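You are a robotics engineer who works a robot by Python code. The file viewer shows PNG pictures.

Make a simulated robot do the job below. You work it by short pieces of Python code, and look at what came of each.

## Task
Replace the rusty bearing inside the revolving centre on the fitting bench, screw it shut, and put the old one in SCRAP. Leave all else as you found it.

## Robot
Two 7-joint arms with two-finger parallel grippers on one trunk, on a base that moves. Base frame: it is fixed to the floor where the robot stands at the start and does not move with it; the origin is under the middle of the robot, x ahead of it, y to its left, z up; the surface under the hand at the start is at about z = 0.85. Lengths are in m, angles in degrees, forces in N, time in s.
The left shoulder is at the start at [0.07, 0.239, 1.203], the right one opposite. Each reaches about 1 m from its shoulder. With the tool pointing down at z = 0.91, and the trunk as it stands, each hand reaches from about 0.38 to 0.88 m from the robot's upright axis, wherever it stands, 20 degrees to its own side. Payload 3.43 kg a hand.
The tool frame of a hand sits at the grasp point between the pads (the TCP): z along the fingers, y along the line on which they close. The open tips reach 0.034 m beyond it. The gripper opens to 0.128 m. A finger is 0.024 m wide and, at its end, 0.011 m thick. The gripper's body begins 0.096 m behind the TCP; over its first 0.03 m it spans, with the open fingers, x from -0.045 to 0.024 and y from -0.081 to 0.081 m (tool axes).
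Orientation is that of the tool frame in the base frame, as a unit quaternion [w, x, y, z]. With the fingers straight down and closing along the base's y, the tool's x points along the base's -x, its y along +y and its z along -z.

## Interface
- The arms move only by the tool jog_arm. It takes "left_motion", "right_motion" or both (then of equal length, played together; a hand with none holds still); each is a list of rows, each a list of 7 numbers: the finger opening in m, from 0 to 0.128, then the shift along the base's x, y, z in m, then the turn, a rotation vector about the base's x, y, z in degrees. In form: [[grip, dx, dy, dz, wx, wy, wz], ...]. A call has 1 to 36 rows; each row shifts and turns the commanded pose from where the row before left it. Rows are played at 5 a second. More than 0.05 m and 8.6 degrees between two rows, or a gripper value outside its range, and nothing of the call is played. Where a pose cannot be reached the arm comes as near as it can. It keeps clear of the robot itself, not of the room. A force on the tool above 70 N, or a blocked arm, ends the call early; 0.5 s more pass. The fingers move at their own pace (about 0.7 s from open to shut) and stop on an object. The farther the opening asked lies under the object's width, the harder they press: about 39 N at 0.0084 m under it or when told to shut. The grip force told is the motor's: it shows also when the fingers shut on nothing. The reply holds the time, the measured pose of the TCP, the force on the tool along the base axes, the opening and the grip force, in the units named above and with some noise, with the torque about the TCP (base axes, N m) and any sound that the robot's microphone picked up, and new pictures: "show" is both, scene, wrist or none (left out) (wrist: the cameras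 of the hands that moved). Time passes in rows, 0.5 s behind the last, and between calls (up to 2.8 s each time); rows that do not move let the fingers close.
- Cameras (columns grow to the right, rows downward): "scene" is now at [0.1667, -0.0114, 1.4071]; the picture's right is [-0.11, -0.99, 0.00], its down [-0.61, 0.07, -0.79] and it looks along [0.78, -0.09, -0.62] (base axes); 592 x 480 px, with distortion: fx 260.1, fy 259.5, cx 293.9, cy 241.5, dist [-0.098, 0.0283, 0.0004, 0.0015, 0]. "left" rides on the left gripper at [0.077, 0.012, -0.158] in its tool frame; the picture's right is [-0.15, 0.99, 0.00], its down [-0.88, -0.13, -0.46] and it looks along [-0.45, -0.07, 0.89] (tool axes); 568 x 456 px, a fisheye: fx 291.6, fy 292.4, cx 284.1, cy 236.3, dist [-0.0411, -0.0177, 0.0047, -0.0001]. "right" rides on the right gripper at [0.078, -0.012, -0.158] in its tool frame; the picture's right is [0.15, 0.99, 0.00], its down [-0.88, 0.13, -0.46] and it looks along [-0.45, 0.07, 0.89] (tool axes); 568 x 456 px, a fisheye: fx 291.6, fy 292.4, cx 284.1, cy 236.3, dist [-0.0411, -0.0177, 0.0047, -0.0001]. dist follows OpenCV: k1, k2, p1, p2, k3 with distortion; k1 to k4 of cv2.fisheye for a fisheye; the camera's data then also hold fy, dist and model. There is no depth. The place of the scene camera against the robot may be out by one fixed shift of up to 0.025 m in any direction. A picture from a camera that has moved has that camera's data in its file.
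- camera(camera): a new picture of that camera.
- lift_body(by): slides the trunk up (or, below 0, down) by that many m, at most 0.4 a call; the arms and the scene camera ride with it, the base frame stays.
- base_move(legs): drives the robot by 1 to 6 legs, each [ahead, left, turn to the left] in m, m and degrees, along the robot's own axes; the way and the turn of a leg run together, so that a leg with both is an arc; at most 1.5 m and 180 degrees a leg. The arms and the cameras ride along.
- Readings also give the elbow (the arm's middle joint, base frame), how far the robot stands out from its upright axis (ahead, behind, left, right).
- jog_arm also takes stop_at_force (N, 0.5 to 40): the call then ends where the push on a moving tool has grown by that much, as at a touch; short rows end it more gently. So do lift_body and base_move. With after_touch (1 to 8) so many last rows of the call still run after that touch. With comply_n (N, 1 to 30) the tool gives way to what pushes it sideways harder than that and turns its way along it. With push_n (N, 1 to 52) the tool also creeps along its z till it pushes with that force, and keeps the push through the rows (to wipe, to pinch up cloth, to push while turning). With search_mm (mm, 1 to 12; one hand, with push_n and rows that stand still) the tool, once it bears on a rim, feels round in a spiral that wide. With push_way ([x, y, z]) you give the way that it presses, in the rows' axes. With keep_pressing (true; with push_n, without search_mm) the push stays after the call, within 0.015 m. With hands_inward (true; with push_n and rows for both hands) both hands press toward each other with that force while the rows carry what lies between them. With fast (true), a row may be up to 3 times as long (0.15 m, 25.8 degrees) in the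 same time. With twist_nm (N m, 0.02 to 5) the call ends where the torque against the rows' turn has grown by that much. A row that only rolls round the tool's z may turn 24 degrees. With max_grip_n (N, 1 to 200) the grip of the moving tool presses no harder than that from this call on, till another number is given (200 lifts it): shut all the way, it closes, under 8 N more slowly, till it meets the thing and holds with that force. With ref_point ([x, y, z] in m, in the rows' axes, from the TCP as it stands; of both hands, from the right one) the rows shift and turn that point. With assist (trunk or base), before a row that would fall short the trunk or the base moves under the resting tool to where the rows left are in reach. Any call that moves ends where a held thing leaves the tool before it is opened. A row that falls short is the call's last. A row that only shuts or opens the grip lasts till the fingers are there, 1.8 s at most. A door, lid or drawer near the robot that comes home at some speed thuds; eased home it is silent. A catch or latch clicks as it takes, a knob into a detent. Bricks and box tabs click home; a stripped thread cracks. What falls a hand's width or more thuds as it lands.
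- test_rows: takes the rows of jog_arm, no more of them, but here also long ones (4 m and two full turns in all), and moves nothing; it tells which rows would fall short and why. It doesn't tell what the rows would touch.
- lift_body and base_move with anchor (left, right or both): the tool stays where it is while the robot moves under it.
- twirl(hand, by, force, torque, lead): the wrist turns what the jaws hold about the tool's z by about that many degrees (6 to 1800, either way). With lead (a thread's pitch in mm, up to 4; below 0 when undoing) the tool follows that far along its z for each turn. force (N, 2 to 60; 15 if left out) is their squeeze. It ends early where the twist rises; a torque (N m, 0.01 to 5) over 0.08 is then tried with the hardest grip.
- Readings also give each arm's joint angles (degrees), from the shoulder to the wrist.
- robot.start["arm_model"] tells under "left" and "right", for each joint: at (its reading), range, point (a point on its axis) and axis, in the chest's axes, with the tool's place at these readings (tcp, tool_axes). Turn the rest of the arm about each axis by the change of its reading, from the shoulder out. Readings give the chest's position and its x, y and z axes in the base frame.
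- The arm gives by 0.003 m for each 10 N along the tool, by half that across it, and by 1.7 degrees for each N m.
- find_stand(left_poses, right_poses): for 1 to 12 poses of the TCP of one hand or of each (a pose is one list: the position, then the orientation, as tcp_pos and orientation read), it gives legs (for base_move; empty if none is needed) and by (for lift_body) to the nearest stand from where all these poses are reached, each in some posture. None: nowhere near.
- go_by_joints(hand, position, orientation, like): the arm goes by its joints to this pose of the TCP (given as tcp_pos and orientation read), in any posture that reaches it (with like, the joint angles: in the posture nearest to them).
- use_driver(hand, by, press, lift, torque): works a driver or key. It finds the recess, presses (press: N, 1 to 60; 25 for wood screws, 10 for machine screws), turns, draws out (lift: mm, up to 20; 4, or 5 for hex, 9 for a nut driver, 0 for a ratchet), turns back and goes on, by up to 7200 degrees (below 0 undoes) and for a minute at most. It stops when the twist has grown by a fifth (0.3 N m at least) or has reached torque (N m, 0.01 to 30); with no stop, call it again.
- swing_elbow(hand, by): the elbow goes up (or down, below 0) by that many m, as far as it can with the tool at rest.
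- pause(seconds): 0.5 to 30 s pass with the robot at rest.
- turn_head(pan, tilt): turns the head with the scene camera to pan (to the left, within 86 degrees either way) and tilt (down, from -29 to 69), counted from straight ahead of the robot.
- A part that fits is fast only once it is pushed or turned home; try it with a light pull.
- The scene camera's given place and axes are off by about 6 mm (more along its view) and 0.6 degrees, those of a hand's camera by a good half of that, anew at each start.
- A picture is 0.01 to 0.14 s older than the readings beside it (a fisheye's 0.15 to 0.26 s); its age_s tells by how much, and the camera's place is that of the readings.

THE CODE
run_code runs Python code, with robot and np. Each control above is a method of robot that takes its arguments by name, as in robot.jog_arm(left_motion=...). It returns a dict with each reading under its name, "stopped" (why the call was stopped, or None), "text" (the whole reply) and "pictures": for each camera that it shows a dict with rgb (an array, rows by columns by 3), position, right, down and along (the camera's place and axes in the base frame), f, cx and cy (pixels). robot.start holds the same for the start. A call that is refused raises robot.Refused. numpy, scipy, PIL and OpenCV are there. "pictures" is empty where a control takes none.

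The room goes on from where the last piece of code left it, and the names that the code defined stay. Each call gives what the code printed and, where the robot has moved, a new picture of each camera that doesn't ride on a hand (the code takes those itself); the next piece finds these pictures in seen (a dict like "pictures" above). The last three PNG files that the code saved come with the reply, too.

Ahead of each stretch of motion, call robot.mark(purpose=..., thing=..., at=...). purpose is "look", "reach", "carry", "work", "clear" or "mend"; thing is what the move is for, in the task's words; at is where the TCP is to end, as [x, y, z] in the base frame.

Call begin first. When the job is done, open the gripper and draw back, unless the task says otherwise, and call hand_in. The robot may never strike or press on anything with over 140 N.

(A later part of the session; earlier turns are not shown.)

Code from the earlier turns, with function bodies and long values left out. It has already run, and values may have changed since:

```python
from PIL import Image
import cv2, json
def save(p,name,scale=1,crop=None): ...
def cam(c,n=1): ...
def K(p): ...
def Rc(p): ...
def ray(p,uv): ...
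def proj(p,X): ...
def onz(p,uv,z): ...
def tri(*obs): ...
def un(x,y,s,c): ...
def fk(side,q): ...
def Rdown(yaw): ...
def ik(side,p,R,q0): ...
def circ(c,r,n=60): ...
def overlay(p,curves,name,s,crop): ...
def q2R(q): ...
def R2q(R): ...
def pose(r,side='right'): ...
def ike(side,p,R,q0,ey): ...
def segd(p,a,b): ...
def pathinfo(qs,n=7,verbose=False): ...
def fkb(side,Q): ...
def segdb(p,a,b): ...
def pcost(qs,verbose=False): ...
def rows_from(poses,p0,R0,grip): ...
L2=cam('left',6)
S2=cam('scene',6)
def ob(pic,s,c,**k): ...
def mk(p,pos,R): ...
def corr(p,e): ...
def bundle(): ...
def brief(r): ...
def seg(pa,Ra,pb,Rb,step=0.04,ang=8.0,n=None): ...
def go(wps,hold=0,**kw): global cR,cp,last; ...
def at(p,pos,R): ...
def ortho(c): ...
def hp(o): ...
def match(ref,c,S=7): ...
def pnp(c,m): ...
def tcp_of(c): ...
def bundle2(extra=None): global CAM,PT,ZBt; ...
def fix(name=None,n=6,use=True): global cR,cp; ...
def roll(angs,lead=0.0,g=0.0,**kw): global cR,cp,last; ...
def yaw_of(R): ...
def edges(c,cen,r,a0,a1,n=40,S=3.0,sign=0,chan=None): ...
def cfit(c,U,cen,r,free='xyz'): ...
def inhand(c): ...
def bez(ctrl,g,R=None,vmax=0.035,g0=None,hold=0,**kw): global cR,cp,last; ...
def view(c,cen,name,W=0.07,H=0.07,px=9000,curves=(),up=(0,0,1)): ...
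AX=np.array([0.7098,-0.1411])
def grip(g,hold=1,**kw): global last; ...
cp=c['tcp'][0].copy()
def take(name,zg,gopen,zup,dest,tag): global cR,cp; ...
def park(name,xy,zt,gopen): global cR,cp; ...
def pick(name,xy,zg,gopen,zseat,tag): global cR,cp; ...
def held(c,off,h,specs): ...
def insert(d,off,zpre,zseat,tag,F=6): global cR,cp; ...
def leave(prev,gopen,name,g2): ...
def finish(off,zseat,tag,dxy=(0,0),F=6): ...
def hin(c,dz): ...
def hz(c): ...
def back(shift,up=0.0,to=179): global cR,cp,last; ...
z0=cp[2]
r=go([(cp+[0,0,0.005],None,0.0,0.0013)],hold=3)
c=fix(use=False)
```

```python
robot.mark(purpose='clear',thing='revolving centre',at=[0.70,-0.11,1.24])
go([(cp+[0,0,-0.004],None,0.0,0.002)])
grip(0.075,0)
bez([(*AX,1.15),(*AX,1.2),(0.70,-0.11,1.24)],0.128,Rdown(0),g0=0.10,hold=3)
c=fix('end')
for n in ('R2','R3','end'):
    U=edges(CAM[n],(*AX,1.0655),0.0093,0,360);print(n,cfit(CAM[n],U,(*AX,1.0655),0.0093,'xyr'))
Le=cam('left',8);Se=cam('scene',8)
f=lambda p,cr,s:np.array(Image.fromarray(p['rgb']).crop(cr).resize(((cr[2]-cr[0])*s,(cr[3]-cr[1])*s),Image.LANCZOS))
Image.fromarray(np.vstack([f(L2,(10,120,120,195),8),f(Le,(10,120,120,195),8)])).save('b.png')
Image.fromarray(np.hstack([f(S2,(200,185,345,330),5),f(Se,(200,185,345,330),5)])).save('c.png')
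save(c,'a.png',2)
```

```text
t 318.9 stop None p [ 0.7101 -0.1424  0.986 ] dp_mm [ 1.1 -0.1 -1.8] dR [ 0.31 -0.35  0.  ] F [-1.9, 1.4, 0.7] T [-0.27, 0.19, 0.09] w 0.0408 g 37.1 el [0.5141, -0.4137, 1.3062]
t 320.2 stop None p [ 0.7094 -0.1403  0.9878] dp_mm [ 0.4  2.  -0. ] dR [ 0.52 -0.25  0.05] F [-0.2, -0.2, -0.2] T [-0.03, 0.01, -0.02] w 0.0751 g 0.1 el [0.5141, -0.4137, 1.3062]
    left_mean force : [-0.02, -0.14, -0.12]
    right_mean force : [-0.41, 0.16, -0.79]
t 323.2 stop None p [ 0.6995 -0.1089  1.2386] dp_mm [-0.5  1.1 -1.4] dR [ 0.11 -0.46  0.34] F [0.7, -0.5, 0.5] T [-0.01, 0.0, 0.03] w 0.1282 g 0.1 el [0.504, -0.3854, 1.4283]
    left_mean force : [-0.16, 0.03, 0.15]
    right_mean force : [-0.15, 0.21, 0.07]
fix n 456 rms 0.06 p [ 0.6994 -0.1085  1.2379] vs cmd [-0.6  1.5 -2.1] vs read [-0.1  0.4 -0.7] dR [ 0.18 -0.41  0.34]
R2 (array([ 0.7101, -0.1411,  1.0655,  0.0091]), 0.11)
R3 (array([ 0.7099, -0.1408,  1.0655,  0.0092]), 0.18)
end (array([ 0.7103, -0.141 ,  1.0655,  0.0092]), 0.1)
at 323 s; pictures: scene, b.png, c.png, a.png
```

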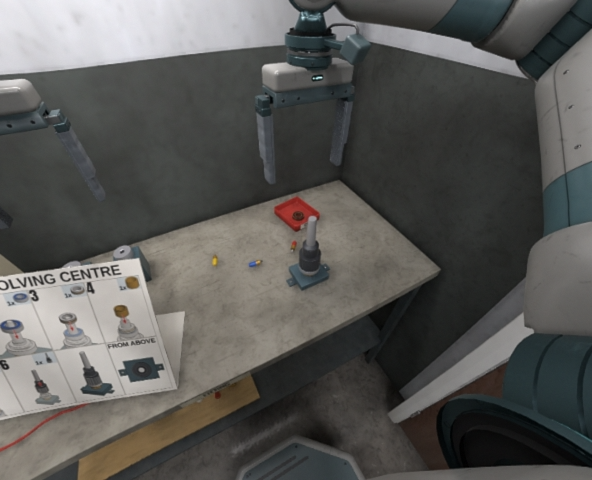

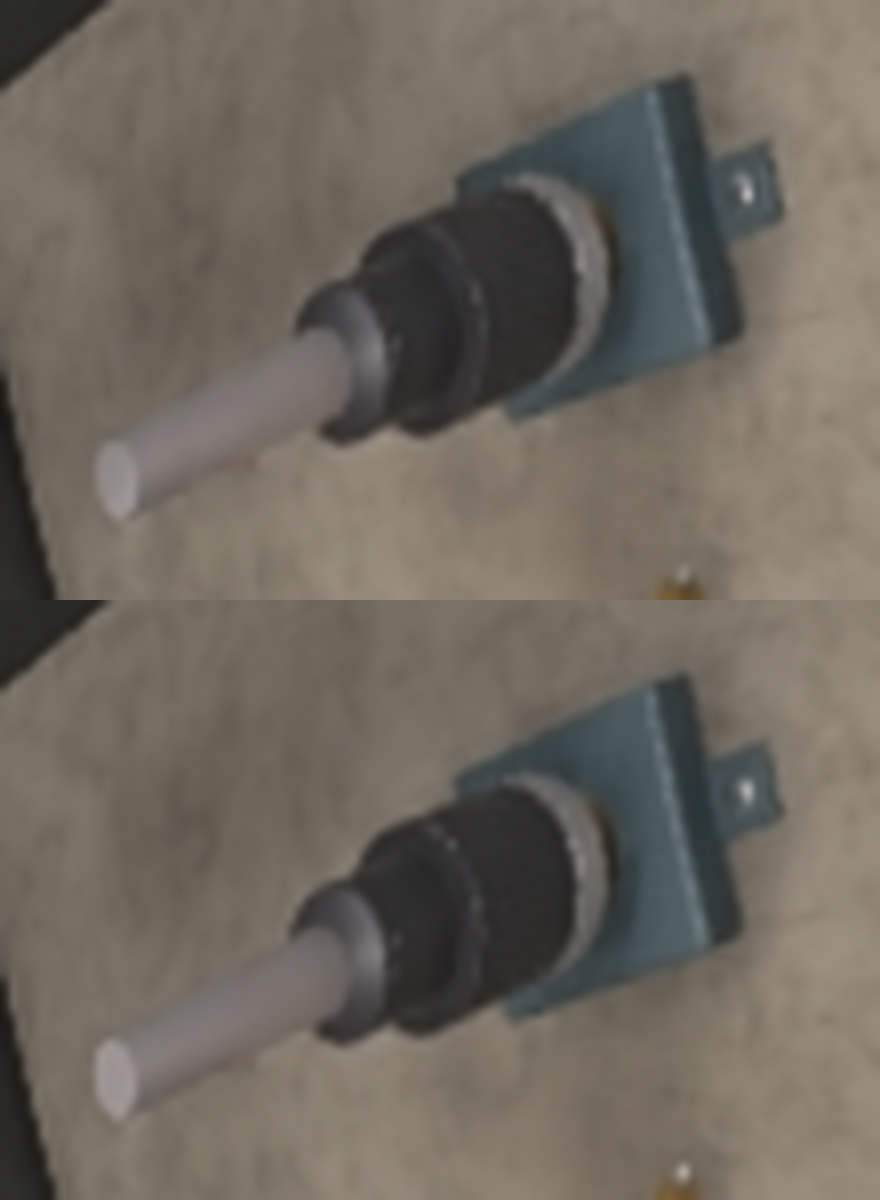

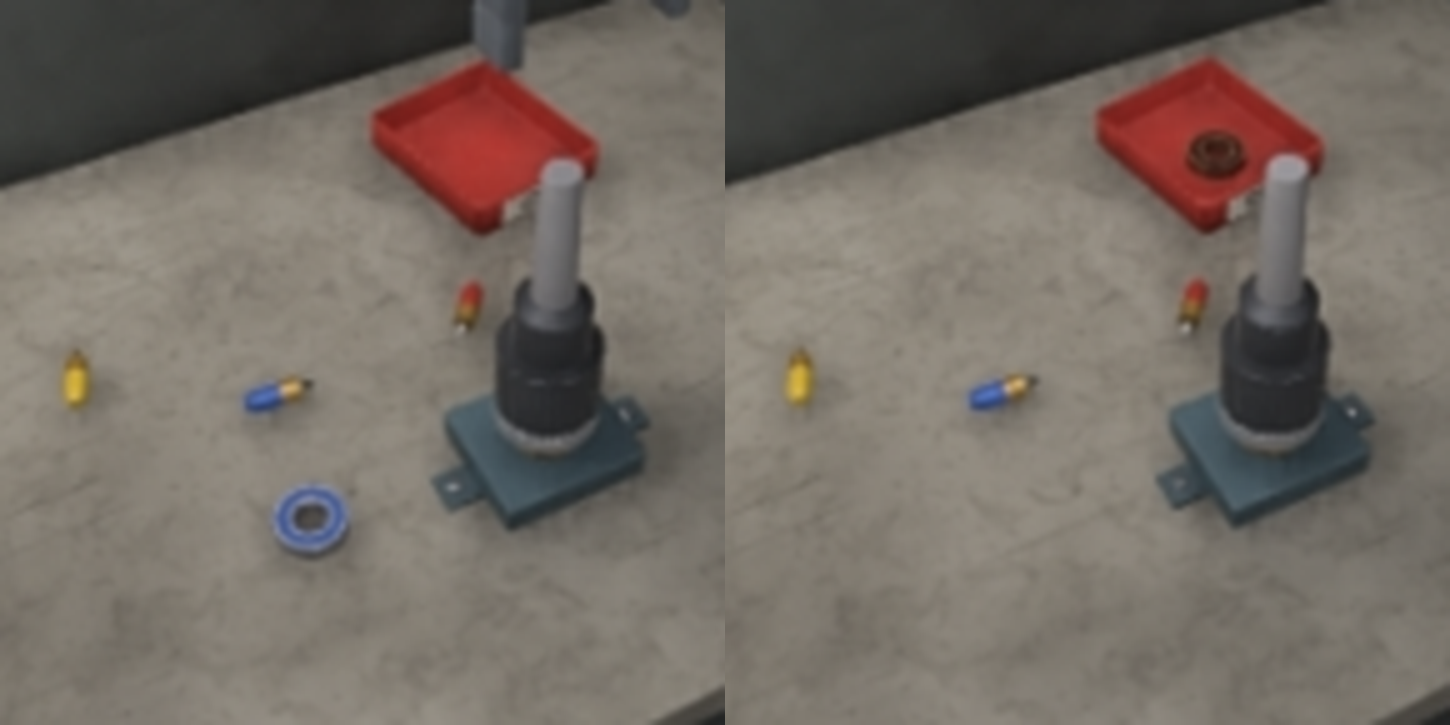

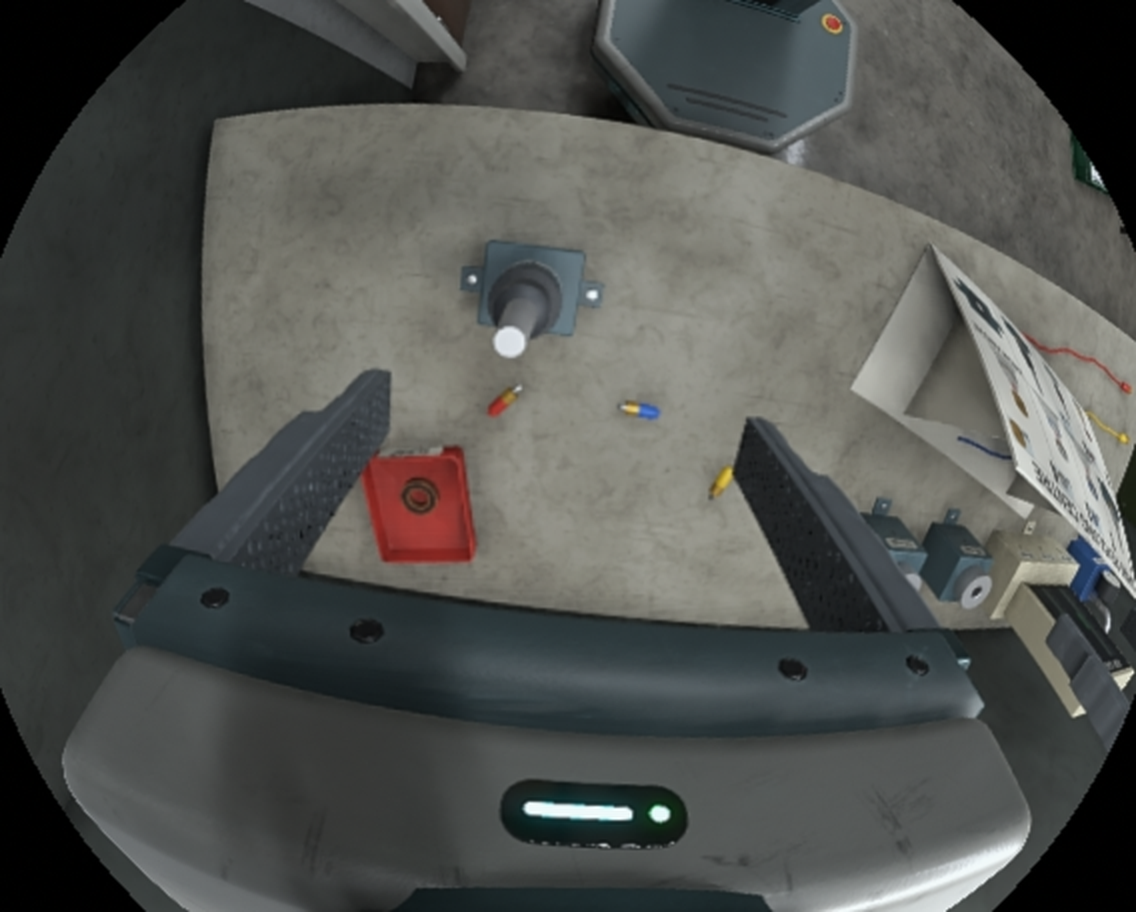

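```python
A=np.array([0.8875,-0.192]);B=np.array([0.9054,-0.2973])
u,v=np.meshgrid(np.linspace(-.15,1.15,700),np.linspace(0.885,0.84,220))
P=np.dstack([A[0]+(B[0]-A[0])*u,A[1]+(B[1]-A[1])*u,v]);ims=[]
for n in ('R16','R31','R17','rdp'):
    uv=proj(CAM[n],P.reshape(-1,3)).astype(np.float32).reshape(*u.shape,2);ims.append(cv2.remap(CAM[n]['rgb'],uv[...,0],uv[...,1],cv2.INTER_CUBIC))
Image.fromarray(np.clip(np.vstack(ims)*1.6,0,255).astype(np.uint8)).save('a.png')
```

```text
at 323 s; pictures: a.png
```

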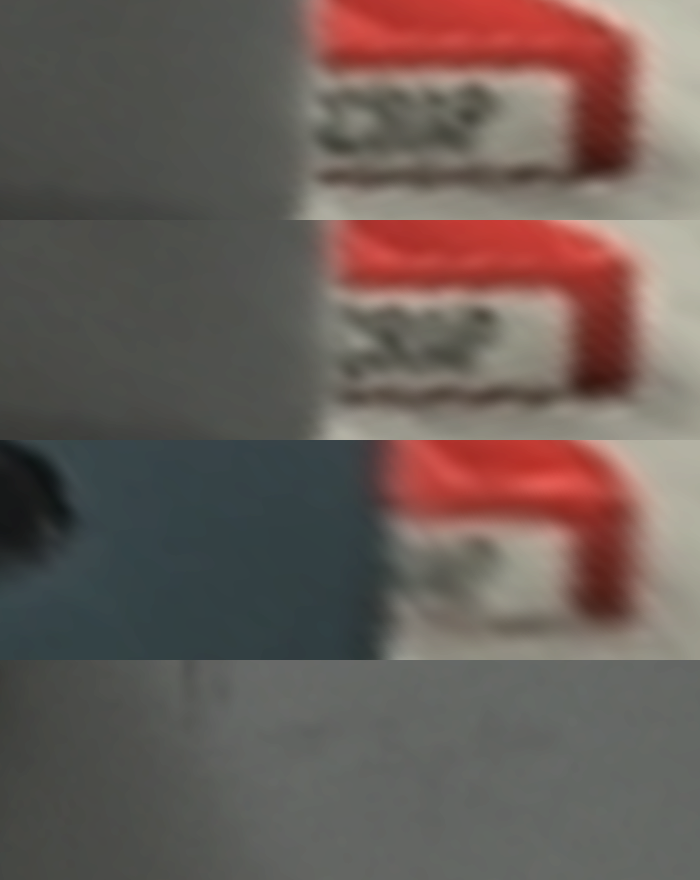

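Request:
hand_in()

```text
Handed in.
```

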